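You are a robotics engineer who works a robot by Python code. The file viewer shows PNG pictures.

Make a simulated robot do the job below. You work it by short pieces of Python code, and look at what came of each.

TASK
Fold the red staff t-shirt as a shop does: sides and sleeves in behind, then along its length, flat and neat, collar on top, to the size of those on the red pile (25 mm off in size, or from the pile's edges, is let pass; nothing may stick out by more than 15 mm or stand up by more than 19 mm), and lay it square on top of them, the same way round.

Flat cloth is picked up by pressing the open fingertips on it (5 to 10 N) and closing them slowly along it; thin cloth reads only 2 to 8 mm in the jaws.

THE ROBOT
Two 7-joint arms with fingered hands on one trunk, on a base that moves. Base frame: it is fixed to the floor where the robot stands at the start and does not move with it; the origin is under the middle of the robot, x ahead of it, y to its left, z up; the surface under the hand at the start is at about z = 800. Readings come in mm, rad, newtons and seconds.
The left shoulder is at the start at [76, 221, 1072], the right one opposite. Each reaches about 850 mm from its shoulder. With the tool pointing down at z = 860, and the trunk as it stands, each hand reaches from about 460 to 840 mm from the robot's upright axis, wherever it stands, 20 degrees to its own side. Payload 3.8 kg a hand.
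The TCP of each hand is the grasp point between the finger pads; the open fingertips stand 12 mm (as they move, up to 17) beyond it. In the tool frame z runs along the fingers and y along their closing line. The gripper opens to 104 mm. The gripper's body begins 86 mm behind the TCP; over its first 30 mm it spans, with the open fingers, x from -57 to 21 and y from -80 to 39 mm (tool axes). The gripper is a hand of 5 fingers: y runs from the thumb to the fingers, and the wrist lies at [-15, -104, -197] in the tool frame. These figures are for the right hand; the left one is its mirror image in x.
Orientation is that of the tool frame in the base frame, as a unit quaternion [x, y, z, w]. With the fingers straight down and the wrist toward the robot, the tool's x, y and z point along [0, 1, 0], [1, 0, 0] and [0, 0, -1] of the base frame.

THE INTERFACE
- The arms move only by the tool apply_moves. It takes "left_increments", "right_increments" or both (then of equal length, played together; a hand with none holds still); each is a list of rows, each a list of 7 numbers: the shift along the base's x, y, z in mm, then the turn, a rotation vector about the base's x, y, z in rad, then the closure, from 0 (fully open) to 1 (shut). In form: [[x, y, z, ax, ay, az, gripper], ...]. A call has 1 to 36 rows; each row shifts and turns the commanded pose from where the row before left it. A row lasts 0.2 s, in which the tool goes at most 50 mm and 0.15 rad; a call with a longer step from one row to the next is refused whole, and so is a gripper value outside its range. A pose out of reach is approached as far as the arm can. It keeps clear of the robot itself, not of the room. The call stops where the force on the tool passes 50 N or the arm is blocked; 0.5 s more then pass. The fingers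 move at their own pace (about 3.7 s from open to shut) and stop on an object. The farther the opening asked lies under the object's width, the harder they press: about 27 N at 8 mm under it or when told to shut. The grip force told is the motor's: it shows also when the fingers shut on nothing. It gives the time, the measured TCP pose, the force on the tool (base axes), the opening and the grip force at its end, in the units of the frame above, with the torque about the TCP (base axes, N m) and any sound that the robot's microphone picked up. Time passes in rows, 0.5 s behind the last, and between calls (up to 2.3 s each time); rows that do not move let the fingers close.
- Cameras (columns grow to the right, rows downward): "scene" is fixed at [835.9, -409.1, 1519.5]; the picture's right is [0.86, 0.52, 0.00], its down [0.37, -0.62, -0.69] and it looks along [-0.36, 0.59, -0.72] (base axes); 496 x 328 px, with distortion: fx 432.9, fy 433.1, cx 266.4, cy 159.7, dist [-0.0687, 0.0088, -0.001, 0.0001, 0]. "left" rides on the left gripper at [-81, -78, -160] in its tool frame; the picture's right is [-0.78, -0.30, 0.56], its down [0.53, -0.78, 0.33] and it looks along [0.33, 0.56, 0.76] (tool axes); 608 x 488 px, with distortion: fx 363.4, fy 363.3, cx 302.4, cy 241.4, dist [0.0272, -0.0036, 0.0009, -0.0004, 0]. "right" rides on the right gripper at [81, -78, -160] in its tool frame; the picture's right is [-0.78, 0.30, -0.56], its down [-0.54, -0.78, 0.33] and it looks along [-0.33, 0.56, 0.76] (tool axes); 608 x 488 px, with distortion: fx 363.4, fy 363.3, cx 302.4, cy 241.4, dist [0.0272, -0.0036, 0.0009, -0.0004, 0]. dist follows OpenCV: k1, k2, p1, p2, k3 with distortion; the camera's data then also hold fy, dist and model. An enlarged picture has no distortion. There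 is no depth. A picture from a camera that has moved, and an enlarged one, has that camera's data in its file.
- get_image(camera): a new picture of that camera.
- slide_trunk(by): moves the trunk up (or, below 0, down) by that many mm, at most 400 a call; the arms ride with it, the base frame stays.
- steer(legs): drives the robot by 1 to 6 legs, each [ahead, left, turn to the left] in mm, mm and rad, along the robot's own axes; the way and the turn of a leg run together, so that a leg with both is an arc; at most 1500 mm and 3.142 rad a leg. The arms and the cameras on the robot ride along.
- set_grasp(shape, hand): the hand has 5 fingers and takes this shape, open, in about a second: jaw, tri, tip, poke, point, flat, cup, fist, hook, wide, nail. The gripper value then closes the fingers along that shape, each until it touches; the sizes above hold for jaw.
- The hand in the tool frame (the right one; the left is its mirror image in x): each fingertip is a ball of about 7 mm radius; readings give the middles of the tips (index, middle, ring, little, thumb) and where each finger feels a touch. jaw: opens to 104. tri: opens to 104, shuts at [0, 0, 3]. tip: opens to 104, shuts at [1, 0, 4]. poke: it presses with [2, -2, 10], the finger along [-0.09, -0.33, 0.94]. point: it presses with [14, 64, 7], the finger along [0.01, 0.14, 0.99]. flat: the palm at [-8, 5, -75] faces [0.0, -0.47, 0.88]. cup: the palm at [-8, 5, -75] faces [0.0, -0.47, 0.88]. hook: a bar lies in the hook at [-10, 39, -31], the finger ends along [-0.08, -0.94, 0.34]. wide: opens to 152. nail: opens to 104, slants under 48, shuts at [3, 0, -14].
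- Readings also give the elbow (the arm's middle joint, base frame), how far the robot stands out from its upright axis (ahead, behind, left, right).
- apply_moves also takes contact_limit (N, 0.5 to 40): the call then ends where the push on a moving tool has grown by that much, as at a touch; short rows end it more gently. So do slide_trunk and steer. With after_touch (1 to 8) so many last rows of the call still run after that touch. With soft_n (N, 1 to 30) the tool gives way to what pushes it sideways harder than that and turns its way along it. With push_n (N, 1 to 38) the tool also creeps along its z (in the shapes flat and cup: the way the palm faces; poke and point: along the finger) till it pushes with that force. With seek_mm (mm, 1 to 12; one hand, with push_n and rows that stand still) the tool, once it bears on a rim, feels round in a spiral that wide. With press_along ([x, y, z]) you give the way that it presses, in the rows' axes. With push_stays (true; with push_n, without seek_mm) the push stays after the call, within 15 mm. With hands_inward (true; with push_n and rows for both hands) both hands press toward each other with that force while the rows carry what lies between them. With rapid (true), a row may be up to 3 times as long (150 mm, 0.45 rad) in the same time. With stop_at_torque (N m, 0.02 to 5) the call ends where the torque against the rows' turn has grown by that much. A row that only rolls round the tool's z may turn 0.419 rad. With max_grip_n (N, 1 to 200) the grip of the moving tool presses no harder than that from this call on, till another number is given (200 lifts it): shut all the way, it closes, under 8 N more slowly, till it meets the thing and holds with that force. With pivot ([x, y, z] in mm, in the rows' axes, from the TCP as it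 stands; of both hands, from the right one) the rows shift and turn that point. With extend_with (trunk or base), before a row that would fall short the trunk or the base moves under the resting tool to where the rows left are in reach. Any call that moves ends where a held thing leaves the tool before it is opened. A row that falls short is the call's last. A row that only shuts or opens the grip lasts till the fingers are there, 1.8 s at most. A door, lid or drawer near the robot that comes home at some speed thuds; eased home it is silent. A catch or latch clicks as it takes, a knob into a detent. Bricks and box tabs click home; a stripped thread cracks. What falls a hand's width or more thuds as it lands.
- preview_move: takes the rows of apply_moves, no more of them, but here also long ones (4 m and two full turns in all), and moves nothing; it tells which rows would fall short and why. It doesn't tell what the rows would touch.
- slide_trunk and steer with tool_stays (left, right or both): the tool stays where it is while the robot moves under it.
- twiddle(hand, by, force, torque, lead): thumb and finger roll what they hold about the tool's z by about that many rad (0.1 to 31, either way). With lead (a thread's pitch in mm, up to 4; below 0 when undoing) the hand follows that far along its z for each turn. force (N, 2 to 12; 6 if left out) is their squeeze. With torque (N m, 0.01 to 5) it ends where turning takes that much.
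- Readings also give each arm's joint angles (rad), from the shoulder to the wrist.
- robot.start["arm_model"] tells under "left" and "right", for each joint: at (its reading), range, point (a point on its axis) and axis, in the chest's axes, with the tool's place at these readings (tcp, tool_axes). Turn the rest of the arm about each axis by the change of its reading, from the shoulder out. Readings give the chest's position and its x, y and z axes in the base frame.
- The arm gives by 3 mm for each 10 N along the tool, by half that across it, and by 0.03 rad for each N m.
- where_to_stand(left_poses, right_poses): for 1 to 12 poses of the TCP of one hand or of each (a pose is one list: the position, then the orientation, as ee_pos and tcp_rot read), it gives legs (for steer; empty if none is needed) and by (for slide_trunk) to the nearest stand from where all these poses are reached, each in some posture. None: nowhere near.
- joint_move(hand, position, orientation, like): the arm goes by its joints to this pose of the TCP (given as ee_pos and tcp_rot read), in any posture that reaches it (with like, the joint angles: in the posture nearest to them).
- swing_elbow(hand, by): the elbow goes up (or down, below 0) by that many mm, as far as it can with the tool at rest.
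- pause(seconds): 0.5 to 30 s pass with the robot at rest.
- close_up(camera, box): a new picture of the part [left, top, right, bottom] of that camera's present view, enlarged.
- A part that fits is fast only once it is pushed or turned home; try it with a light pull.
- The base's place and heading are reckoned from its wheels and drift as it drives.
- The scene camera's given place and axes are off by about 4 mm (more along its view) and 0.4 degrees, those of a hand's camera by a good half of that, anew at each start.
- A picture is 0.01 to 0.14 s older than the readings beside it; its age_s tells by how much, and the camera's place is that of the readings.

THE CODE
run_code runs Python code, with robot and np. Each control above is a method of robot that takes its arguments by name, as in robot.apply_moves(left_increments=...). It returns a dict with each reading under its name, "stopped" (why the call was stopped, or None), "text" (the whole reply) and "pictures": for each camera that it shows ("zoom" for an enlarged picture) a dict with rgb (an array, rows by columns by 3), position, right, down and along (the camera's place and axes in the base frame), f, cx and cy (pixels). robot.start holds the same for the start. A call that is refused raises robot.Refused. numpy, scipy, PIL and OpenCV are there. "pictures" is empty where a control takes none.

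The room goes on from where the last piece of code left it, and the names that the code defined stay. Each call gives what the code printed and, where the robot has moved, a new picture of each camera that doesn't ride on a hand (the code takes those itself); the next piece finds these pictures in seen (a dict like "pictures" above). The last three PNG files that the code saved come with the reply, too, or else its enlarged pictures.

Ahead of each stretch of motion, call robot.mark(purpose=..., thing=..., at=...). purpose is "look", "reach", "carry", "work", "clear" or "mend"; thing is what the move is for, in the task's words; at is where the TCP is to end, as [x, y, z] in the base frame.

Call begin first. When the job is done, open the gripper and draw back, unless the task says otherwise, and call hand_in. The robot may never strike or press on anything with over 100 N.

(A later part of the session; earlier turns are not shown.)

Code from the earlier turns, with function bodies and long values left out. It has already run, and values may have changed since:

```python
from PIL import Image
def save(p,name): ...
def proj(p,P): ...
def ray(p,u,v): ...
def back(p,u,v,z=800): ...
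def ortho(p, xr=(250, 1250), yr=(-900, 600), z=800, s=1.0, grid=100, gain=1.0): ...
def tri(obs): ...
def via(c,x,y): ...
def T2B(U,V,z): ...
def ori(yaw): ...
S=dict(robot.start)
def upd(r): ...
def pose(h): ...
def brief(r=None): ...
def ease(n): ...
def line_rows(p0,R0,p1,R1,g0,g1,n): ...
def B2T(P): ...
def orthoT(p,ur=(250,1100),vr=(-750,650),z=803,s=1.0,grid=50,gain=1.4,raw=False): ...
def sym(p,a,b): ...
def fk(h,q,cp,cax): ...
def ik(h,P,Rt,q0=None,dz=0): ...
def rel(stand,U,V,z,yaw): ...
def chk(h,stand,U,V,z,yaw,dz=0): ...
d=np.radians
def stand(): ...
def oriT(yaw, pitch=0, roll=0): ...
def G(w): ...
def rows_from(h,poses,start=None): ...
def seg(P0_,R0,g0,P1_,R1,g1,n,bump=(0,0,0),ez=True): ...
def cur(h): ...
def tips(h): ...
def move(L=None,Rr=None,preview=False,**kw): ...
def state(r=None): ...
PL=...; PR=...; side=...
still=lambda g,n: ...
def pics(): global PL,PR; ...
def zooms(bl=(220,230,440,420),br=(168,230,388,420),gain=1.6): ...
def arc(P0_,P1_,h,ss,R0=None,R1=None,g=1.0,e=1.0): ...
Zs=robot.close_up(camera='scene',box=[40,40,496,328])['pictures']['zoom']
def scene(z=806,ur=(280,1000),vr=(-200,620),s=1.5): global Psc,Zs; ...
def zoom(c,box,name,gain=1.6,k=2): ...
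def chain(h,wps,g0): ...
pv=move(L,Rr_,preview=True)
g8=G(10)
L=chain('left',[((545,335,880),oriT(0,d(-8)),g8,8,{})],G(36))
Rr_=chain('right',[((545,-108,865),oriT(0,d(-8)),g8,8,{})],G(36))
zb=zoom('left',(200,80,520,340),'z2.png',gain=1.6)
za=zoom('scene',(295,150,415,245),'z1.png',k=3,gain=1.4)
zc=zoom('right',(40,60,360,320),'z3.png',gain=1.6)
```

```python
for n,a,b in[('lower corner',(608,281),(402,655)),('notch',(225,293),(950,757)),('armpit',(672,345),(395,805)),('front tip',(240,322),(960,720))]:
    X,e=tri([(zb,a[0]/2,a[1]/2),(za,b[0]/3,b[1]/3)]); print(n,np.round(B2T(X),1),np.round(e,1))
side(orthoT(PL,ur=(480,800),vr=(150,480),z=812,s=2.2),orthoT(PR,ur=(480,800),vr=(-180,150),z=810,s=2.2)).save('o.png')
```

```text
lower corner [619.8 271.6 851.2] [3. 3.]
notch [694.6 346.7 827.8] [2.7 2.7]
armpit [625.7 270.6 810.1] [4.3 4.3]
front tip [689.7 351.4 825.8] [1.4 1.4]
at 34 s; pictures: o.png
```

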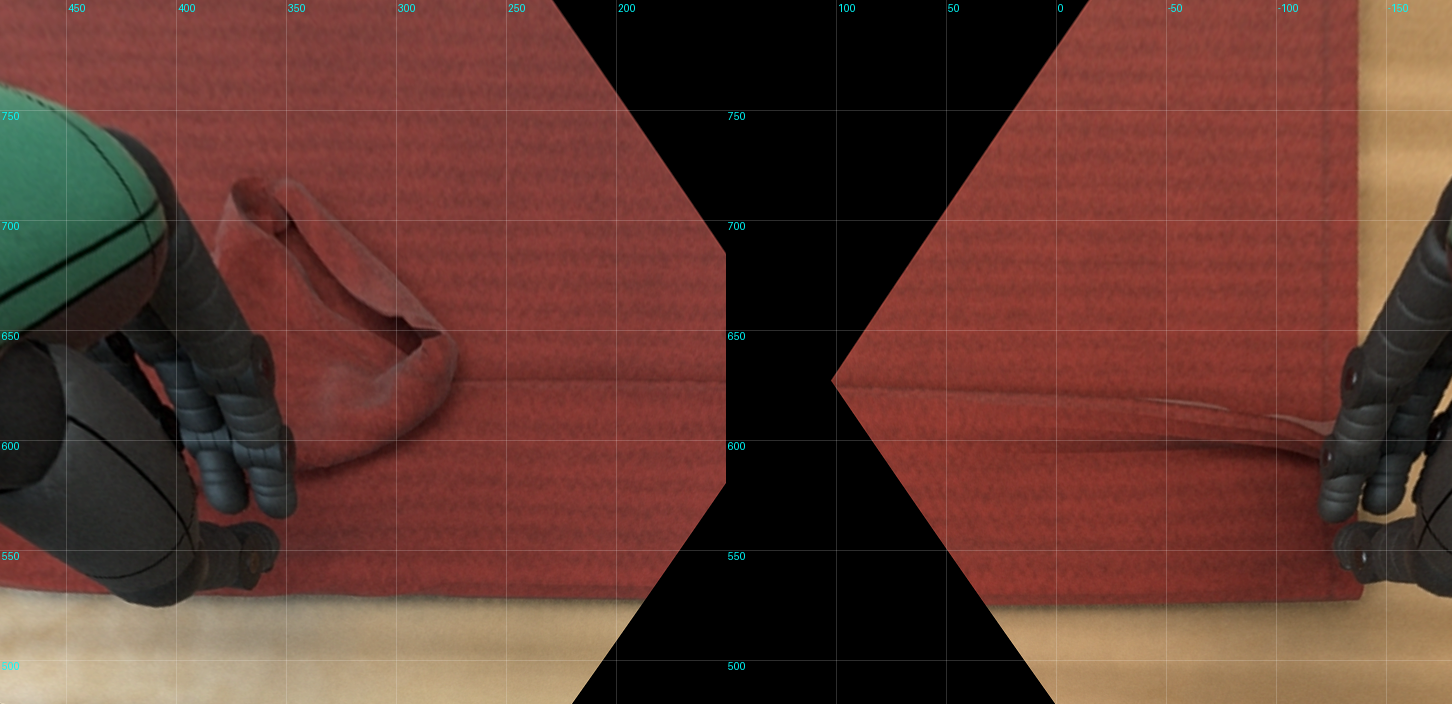

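```python
g8=G(13)
L=chain('left',[((548,338,821),oriT(d(-10),d(-8)),g8,5,{}),((640,320,821),oriT(d(-12),d(0)),g8,9),((715,303,821),oriT(d(-12),d(8)),g8,7),((700,330,880),oriT(d(-5),d(6)),g8,4)],g8)
Rr_=chain('right',[((550,-100,818),oriT(0,d(-8)),g8,5,{}),((605,-100,818),oriT(0,d(-5)),g8,9),((648,-100,818),oriT(0,d(0)),g8,7),((640,-100,875),oriT(0),g8,4)],g8)
pv=move(L,Rr_,preview=True); print(pv)
if pv.startswith('every'):
    robot.mark(purpose='mend',thing='smooth the rumpled near sleeve and side edge',at=list(T2B(700,330,880)))
    move(L,Rr_); pics(); scene()
```

```text
every row is in reach
t 39.9 stopped: None
  left [700.5 330.2 880.3] ypr [-4.8 -5.5  0.3] F [-0.3, -0.2, 0.3] w 13.0 gf 0.0
  right [639.4 -98.9 875.5] ypr [ 0.2 -0.1  0.1] F [0.6, 0.0, -0.4] w 12.2 gf 0.0
at 40 s; pictures: scene, h.png, s.png, o.png
```

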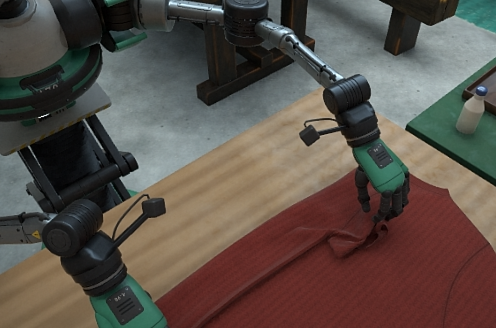

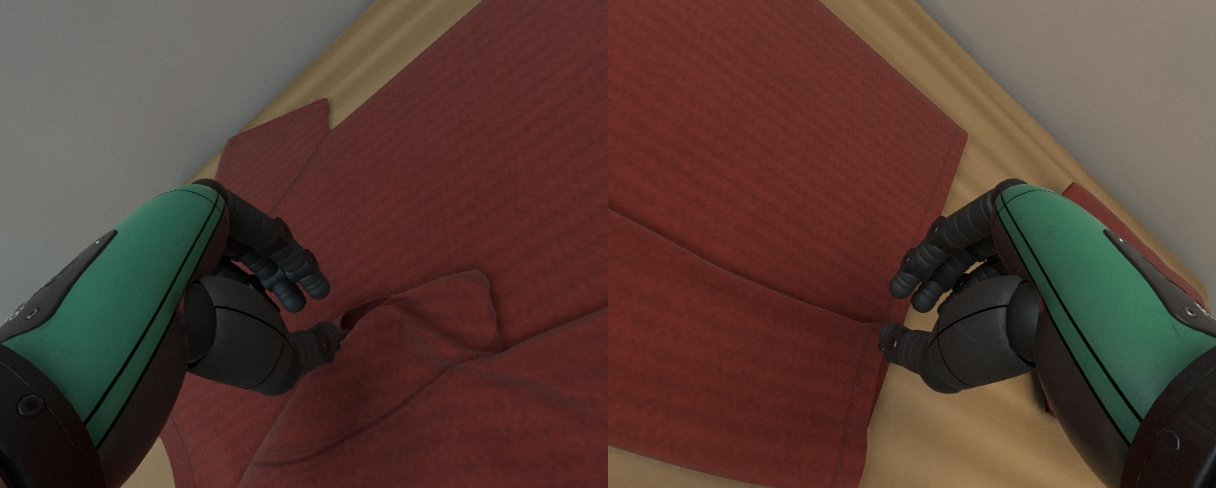

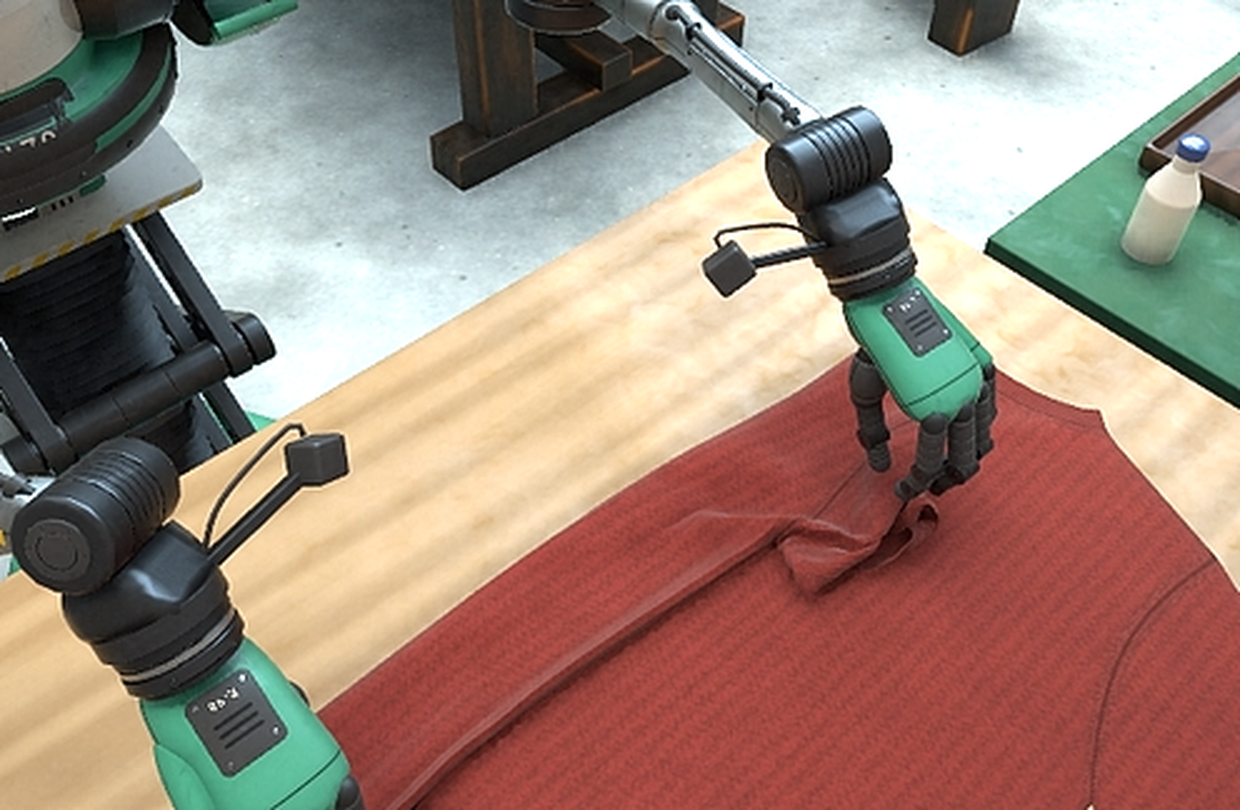

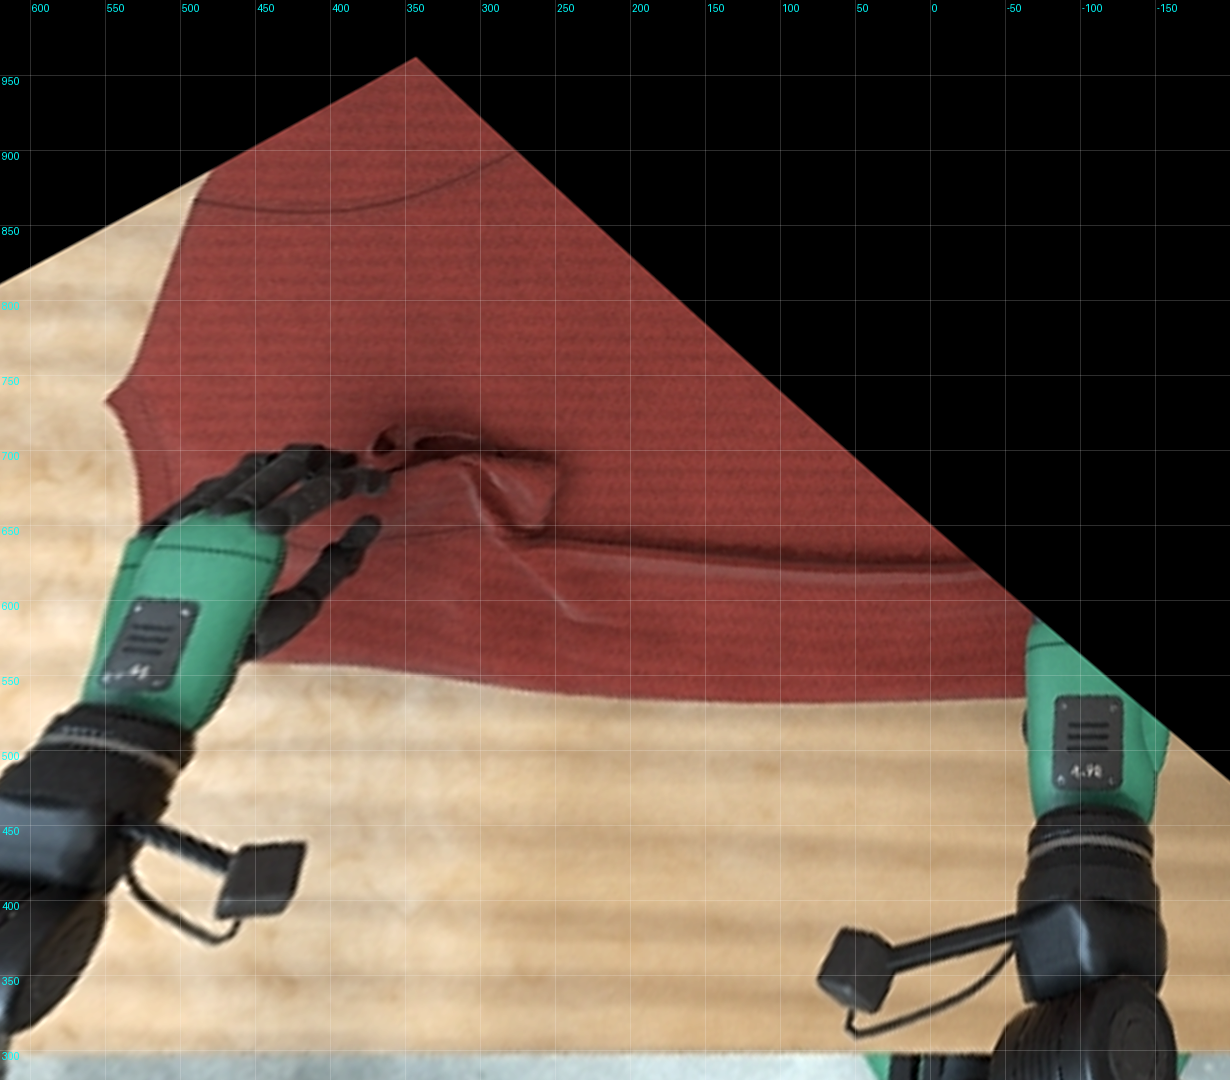

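```python
za=zoom('scene',(280,160,400,250),'z1.png',k=3,gain=1.4)
zb=zoom('left',(240,240,560,488),'z2.png',gain=1.6)
zc=zoom('right',(60,250,340,488),'z3.png',gain=1.6)
```

```text
at 40 s; pictures: z1.png, z2.png, z3.png
```

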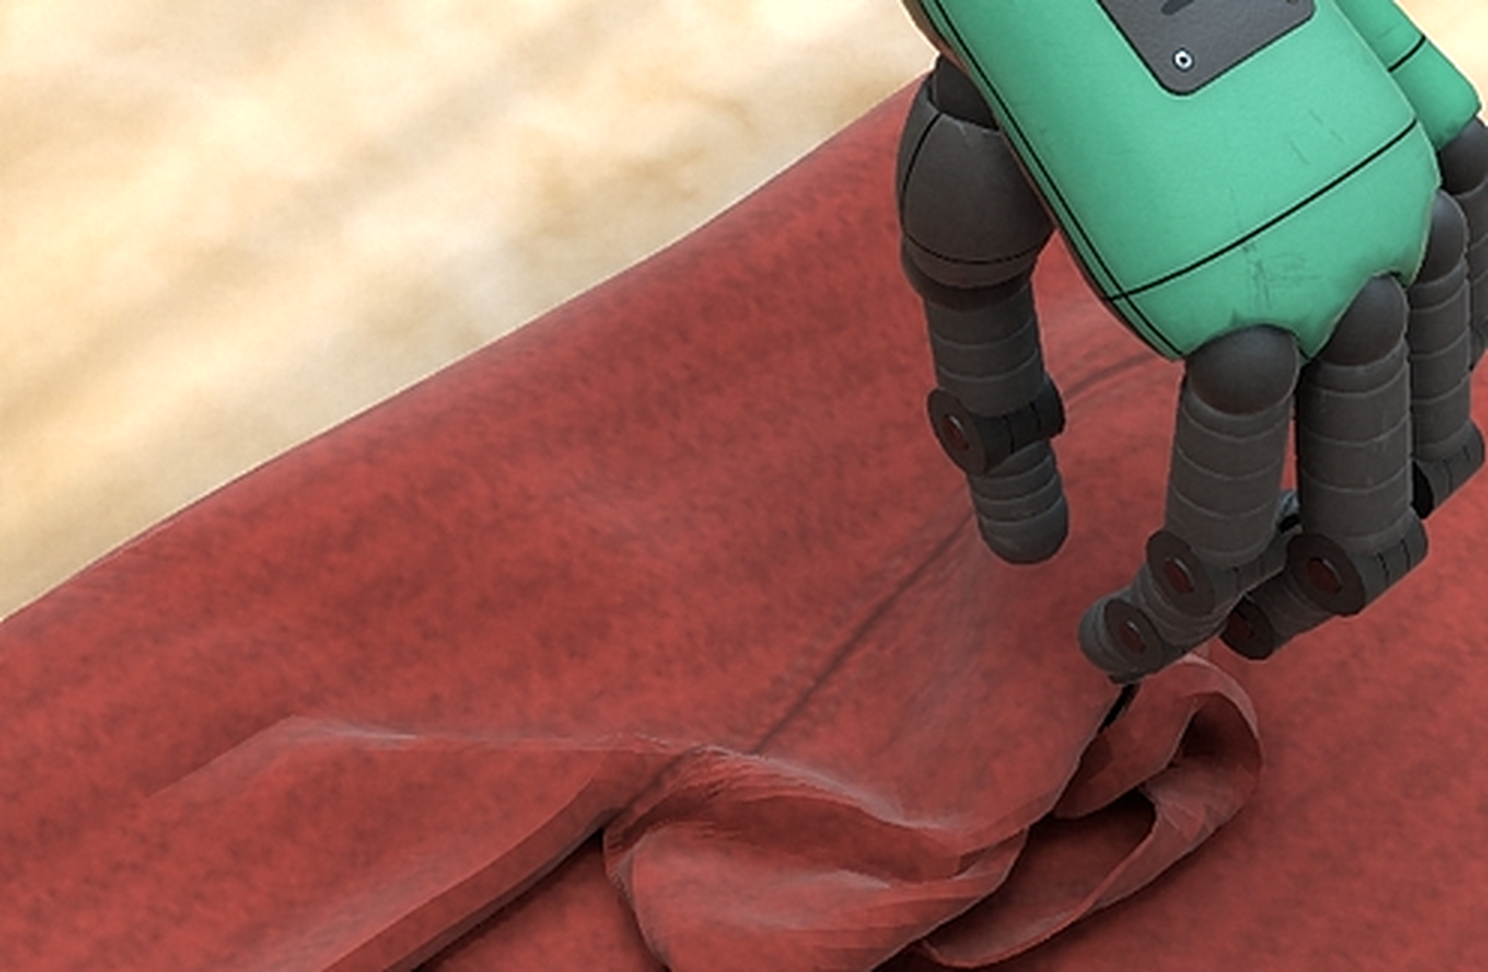

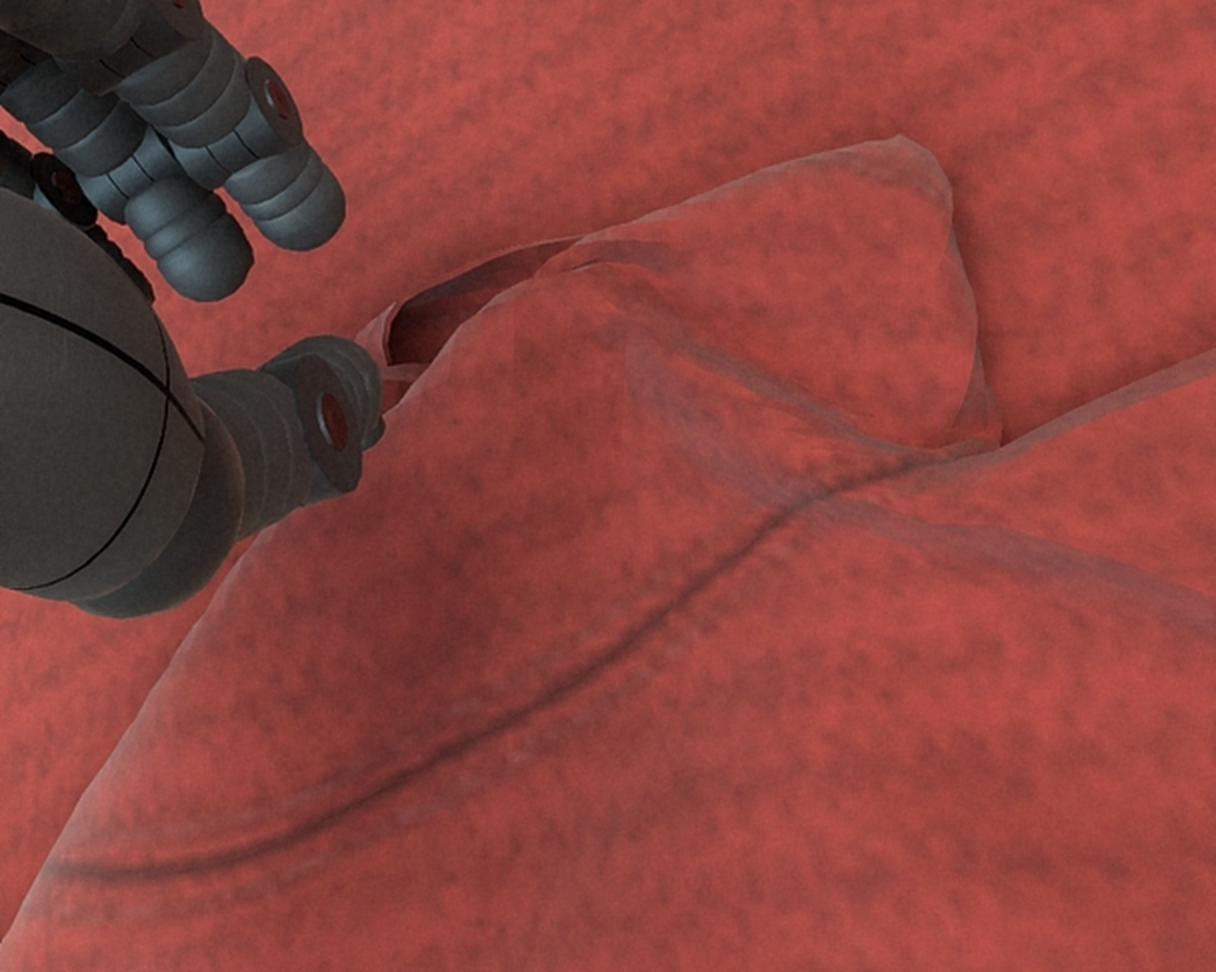

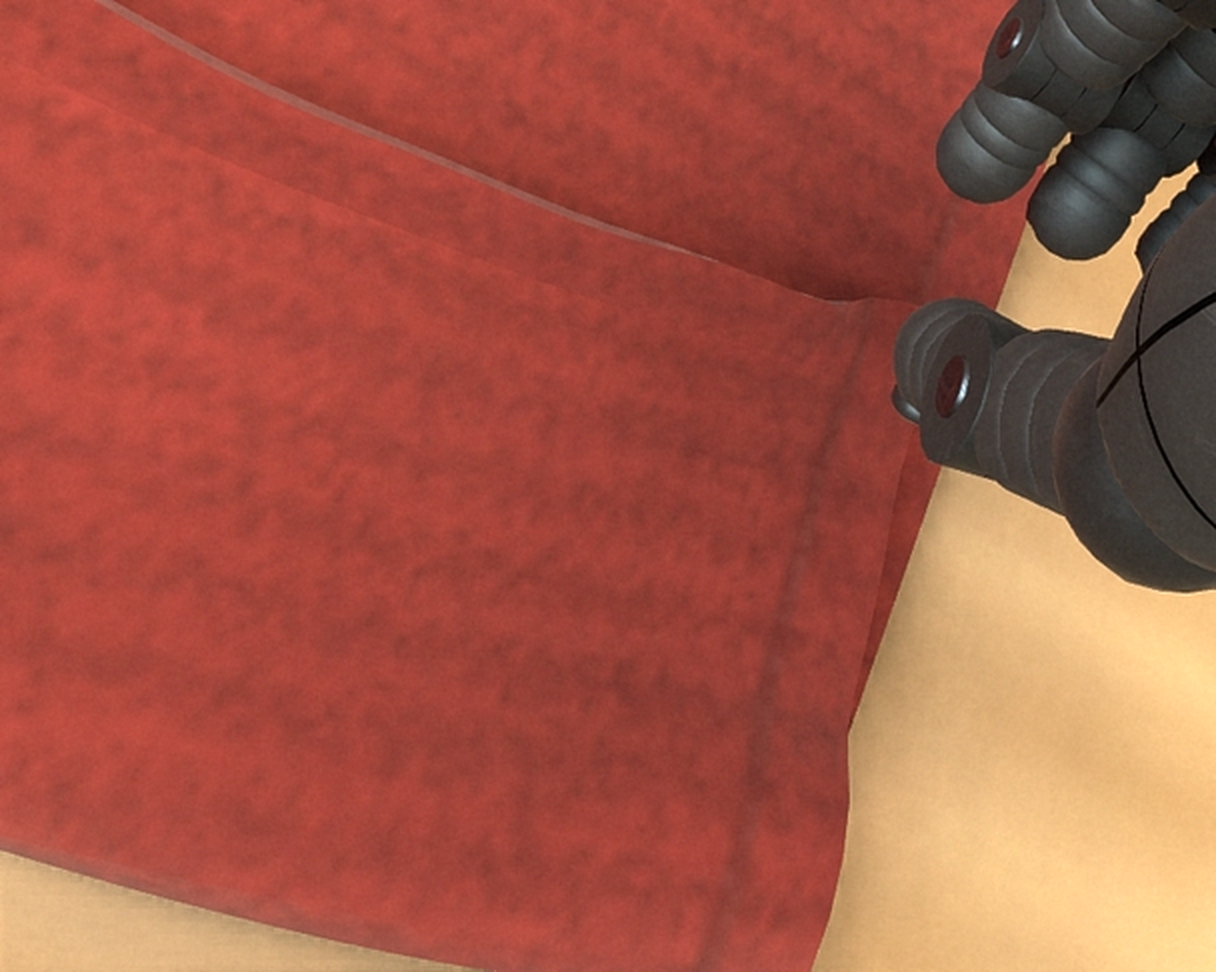

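```python
orthoT(PL,ur=(480,1080),vr=(50,600),z=806,s=1.8).save('o1.png'); orthoT(PR,ur=(480,1080),vr=(-200,350),z=806,s=1.8).save('o2.png')
zd=zoom('scene',(140,200,350,328),'z1.png',k=3,gain=1.4)
```

```text
at 40 s; pictures: o1.png, o2.png, z1.png
```

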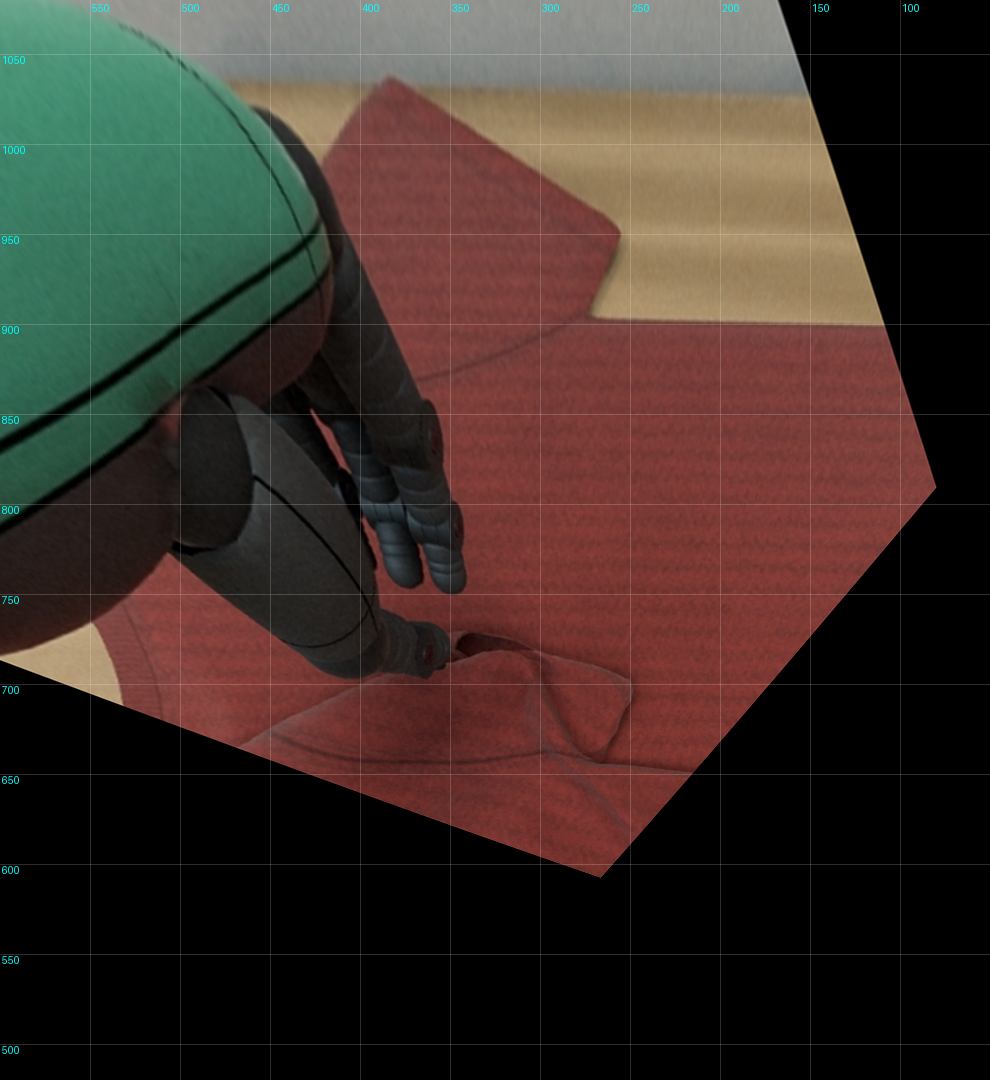

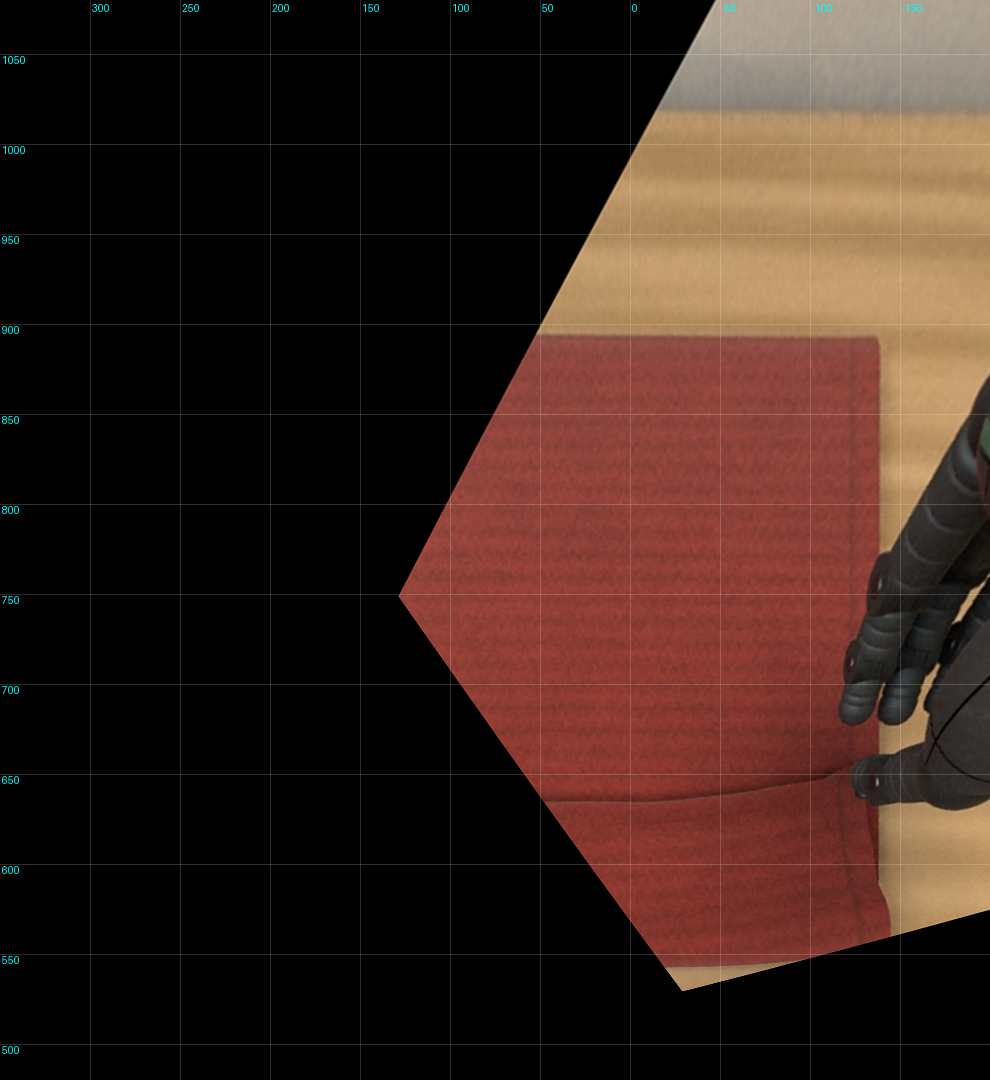

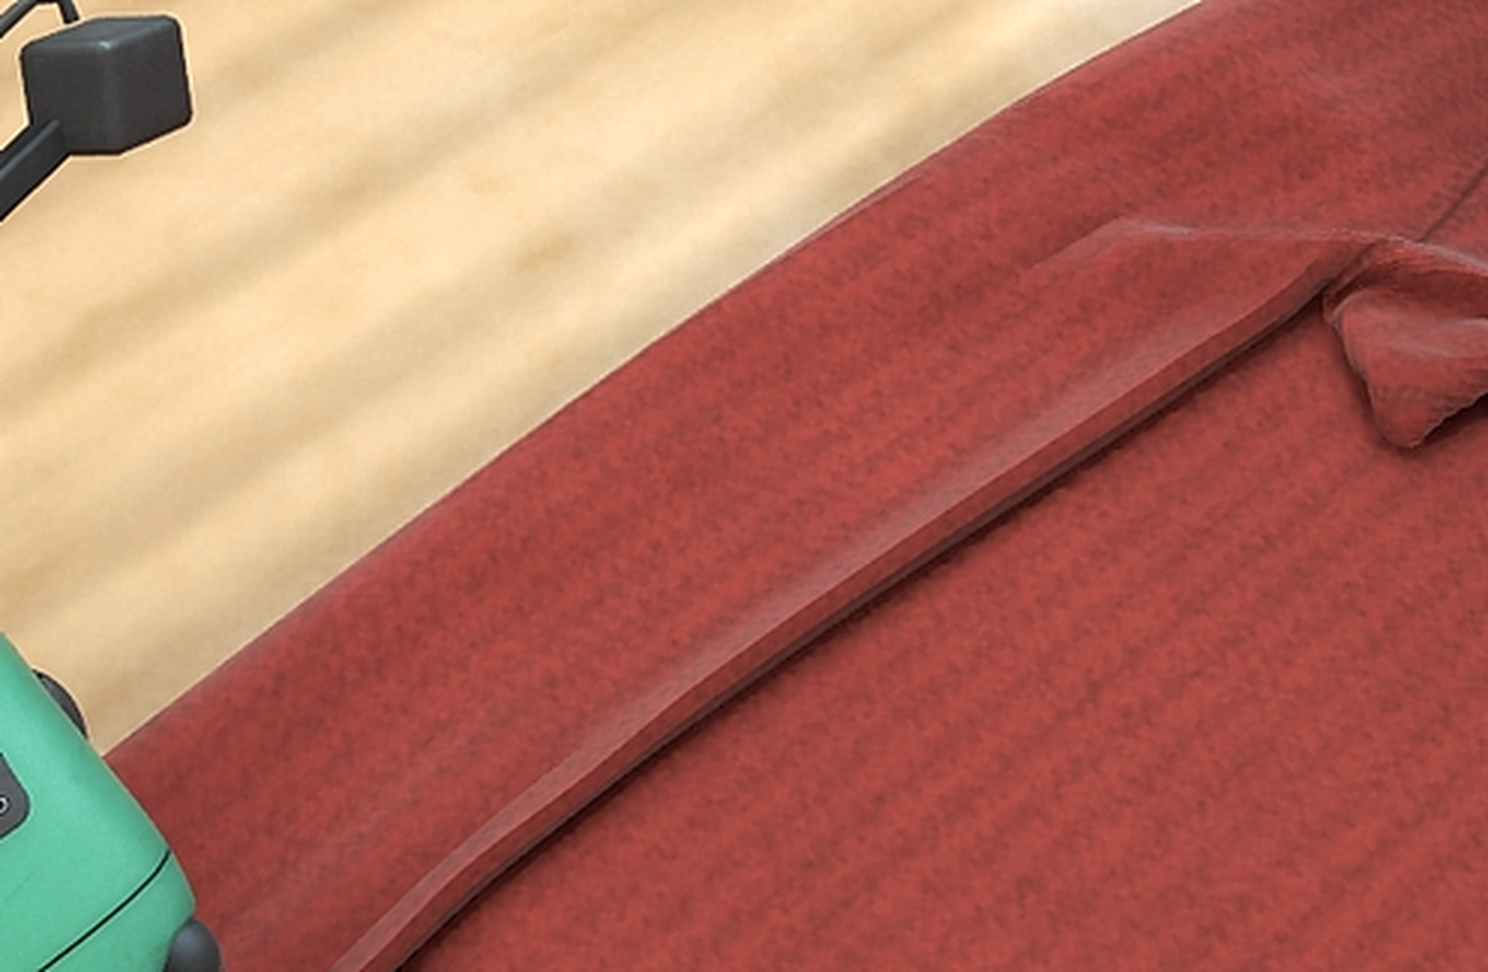

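```python
robot.mark(purpose='mend',thing='take the near flap by its seams to lay it again',at=list(T2B(710,352,860)))
r=upd(robot.steer(legs=[[70,95,0]],tool_stays='both')); state(r); print(stand())
g=G(40)
move(chain('left',[((712,352,862),oriT(d(-15)),g,6,{})],g8),chain('right',[((652,-118,855),oriT(0),g,6,{})],g8))
pics()
za=zoom('scene',(320,190,410,260),'z1.png',k=2,gain=1.4)
zb=zoom('left',(240,220,480,420),'z2.png',gain=1.6)
zc=zoom('right',(140,220,380,420),'z3.png',gain=1.6)
```

```text
t 42.9 stopped: None
  left [701.3 326.1 880.9] ypr [-5.2 -5.8  0. ] F [0.0, 0.3, 0.6] w 13.0 gf 0.1
  right [ 640.2 -103.4  876.1] ypr [ 0.1 -0.3 -0. ] F [0.4, 0.2, -0.4] w 12.2 gf 0.1
(np.float64(16.926956063656124), np.float64(93.12313438893182), np.float64(-0.00931271015298668))
t 45.1 stopped: None
  left [712.2 352.9 861.1] ypr [-14.8   0.1   0.1] F [-0.3, -0.1, 0.4] w 38.5 gf 0.0
  right [ 652.4 -117.9  854.6] ypr [ 0.1 -0.2 -0.1] F [0.3, 0.1, -0.2] w 38.2 gf 0.1
at 45 s; pictures: scene, z1.png, z2.png, z3.png
```

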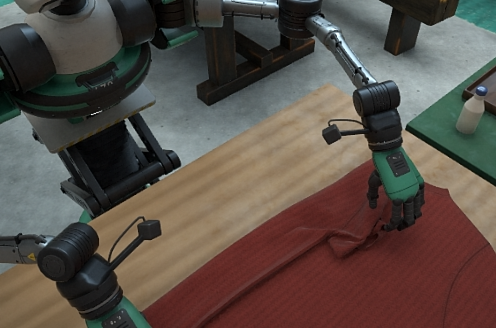

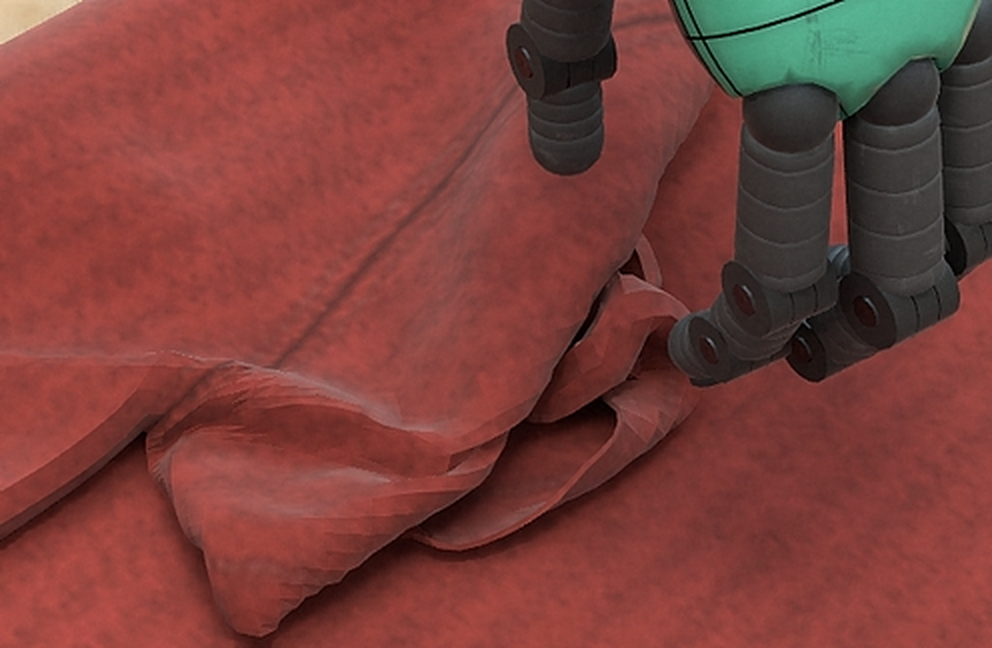

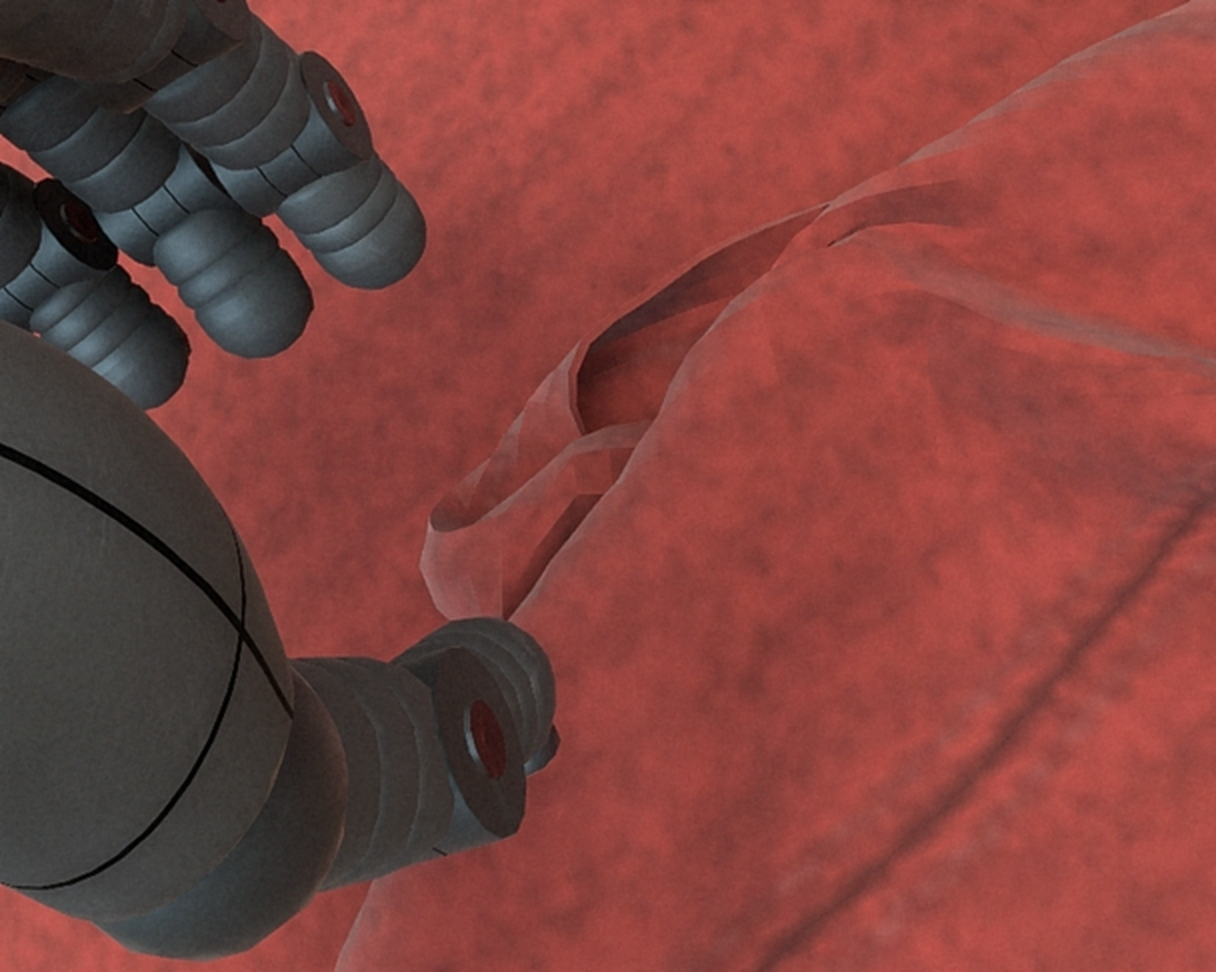

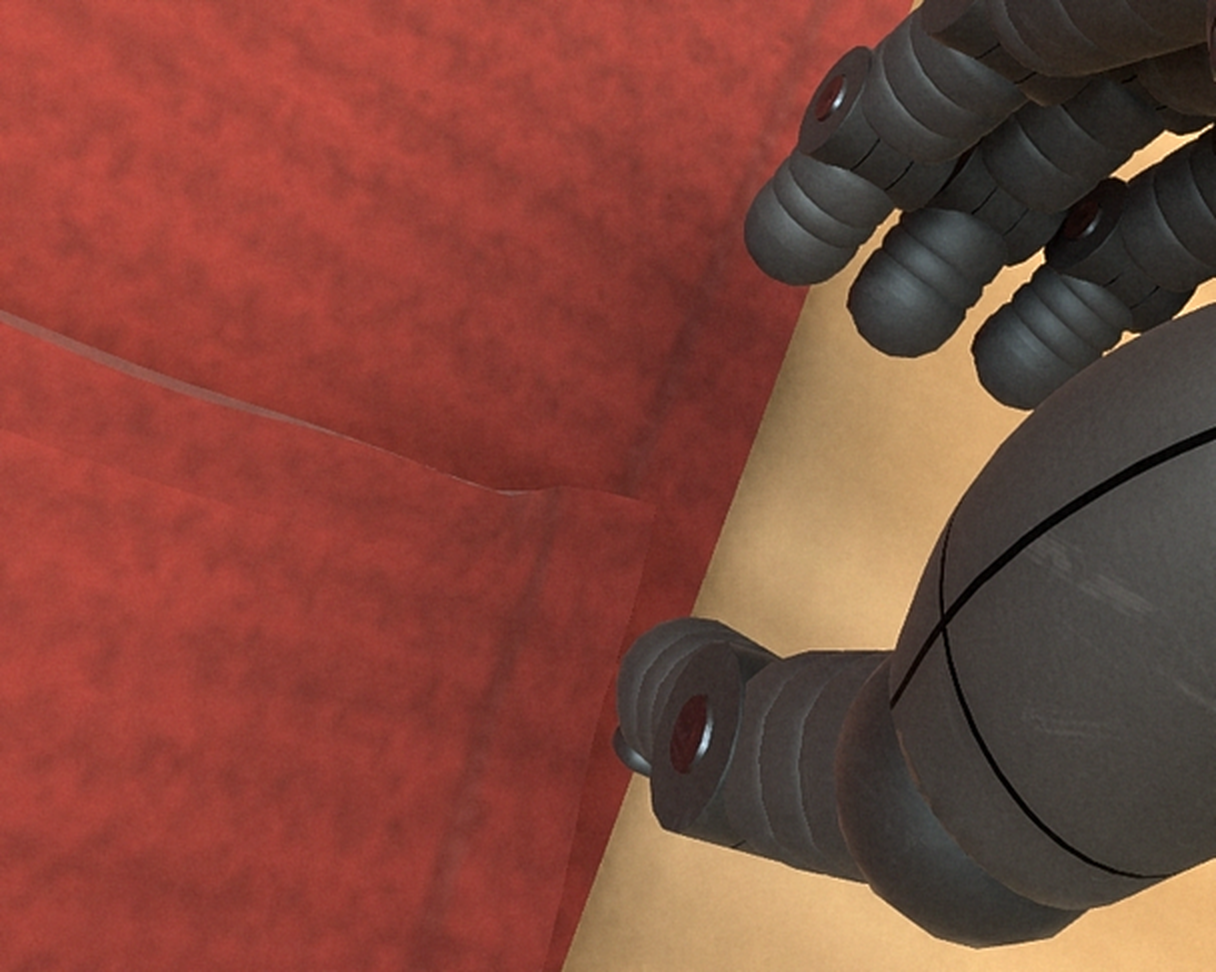

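```python
def bt(p,u,v,z,k=2): return np.round(B2T(back(p,u/k,v/k,z)),1)
for z_ in(808,815,822,830):
    print(z_,'hem corner',bt(zc,652,503,z_),'curl',bt(zb,435,525,z_),'rim',bt(zb,580,350,z_),'inner',bt(zb,600,440,z_),'front fold',bt(zb,560,550,z_))
print('base hem',bt(zc,720,540,803))
print(tips('left').round(1),tips('right').round(1))
```

```text
808 hem corner [ 657.  -127.7  808. ] curl [725.2 369.9 808. ] rim [728.6 338.8 808. ] inner [717.2 344.3 808. ] front fold [710.1 357.7 808. ]
815 hem corner [ 654.2 -124.7  815. ] curl [721.6 367.4 815. ] rim [724.9 337.3 815. ] inner [713.9 342.7 815. ] front fold [707.  355.6 815. ]
822 hem corner [ 651.3 -121.6  822. ] curl [718.  364.9 822. ] rim [721.2 335.8 822. ] inner [710.6 341.  822. ] front fold [703.9 353.5 822. ]
830 hem corner [ 648.1 -118.1  830. ] curl [713.9 362.1 830. ] rim [717.  334.2 830. ] inner [706.8 339.1 830. ] front fold [700.4 351.1 830. ]
base hem [ 659.2 -141.3  803. ]
[[737.1 340.4 856.2]
 [741.1 357.1 857.6]
 [745.4 372.5 861.2]
 [751.  386.7 873.4]
 [685.5 359.8 857.8]] [[ 679.1 -112.7  851.1]
 [ 679.7 -128.7  850.2]
 [ 680.2 -145.6  855.1]
 [ 682.3 -160.8  866.5]
 [ 624.3 -117.9  851.4]]
at 45 s; pictures: none, as the robot has not moved
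```

```python
move(chain('left',[((727,356,840),oriT(d(-15)),g,2),((727,356,820),oriT(d(-15)),g,3)],g),chain('right',[((655,-111,836),oriT(0),g,2),((655,-111,817),oriT(0),g,3)],g))
r=upd(robot.apply_moves(left_increments=still(g,8),right_increments=still(g,8),push_n=3)); state(r)
print(S['left_fingertips'],S['right_fingertips'])
zooms()
```

```text
t 46.5 stopped: None
  left [727.  356.1 819.4] ypr [-15.4  -0.1  -0.1] F [-0.1, 0.2, 0.9] w 38.7 gf 0.1
  right [ 655.2 -109.9  817.2] ypr [0.2 0.2 0.3] F [0.6, 0.4, -0.2] w 38.2 gf 0.1
t 48.4 stopped: None
  left [727.4 356.1 816. ] ypr [-15.4  -0.1  -0.1] F [-0.1, 0.0, 1.2] w 38.9 gf 0.1
  right [ 655.1 -109.9  810.8] ypr [0.2 0.3 0.4] F [0.0, 0.1, 3.2] w 39.4 gf 0.1
[[-5.7, 27.3, 4.8], [11.4, 26.9, 3.5], [27.4, 27.1, -0.1], [42.6, 28.9, -12.3], [-0.1, -27.5, 3.3]] [[5.2, 26.7, 3.6], [-10.8, 27.3, 4.5], [-27.7, 27.7, -0.3], [-43.0, 29.9, -11.7], [0.0, -28.1, 3.1]]
at 48 s; pictures: scene, z.png
```

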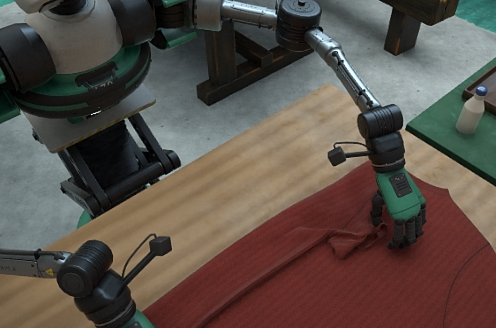

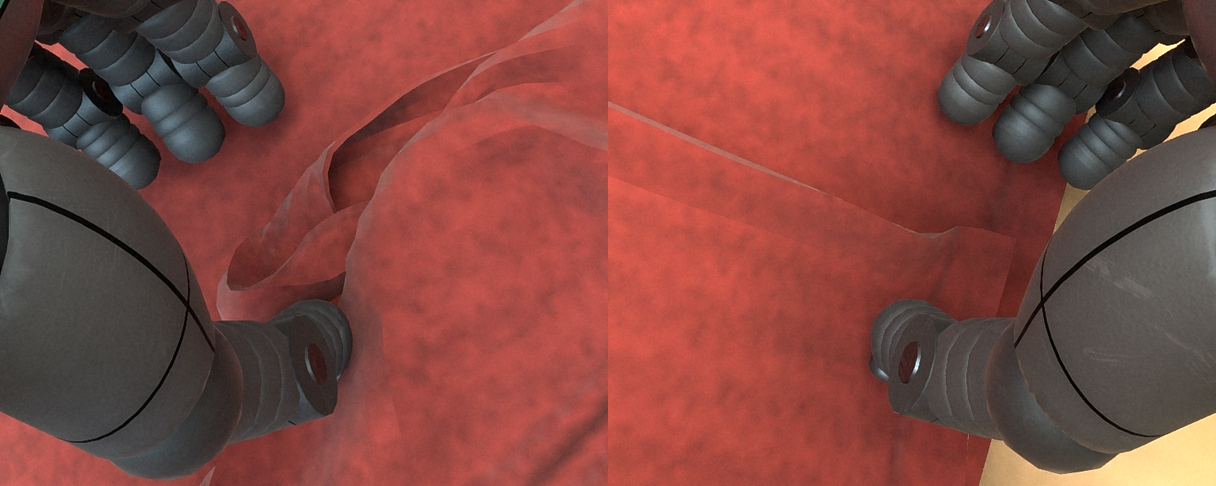

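```python
def close_rows(w0,dU,dV=0,dz=0,n=9,tail=4,pre=None):
    sh=T2B(dU/n,dV/n,dz/n); out=[]
    if pre is not None: out.append([0,0,pre,0,0,0,G(w0)])
    return out+[[float(sh[0]),float(sh[1]),float(sh[2]),0,0,0,G(w0*(1-(i+1)/n))] for i in range(n)]+still(1.0,tail)
r=upd(robot.apply_moves(left_increments=close_rows(40,-19*np.cos(d(15)),19*np.sin(d(15)),pre=2.0),right_increments=close_rows(40,-19,pre=4.0))); state(r)
print(S['left_fingertips'],S['right_fingertips'])
zooms()
```

```text
t 51.6 stopped: None
  left [708.5 361.  817.6] ypr [-15.4  -0.1  -0.1] F [-0.1, -0.3, 0.3] w 0.2 gf 26.7
  right [ 636.2 -110.4  813.6] ypr [0.2 0.2 0.3] F [0.7, 0.3, 0.4] w 0.0 gf 26.9
[[-14.5, 3.9, 2.6], [12.2, 7.4, 3.7], [28.2, 2.9, 0.4], [42.8, 4.7, -11.9], [0.9, 4.1, -1.0]] [[7.2, 5.3, 5.4], [-13.0, 1.9, 2.3], [-28.0, -0.2, -0.1], [-43.7, 1.6, -11.9], [0.1, -2.9, 3.2]]
at 52 s; pictures: scene, z.png
```

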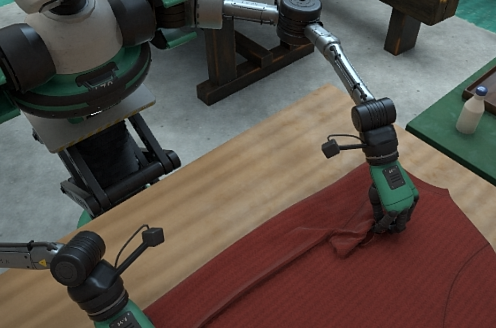

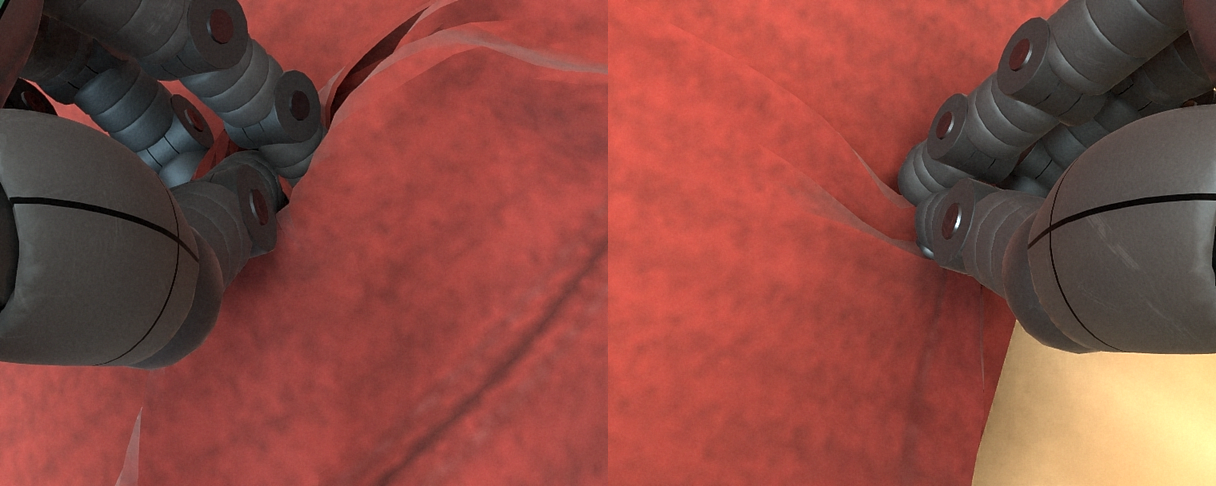

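```python
move(chain('left',[((690,364,865),oriT(d(-12)),1,5,{})],1),chain('right',[((622,-112,845),oriT(0),1,5,{})],1))
pics(); zooms(); za=zoom('scene',(280,160,420,260),'z1.png',k=2,gain=1.4)
```

```text
t 54.1 stopped: None
  left [690.7 364.5 864.6] ypr [-11.9  -0.1  -0.1] F [-0.2, 0.0, 0.0] w 0.0 gf 27.2
  right [ 622.6 -111.7  844. ] ypr [-0.4 -0.2  0. ] F [0.2, 0.1, -0.3] w 0.0 gf 27.1
at 54 s; pictures: scene, h.png, z.png, z1.png
```

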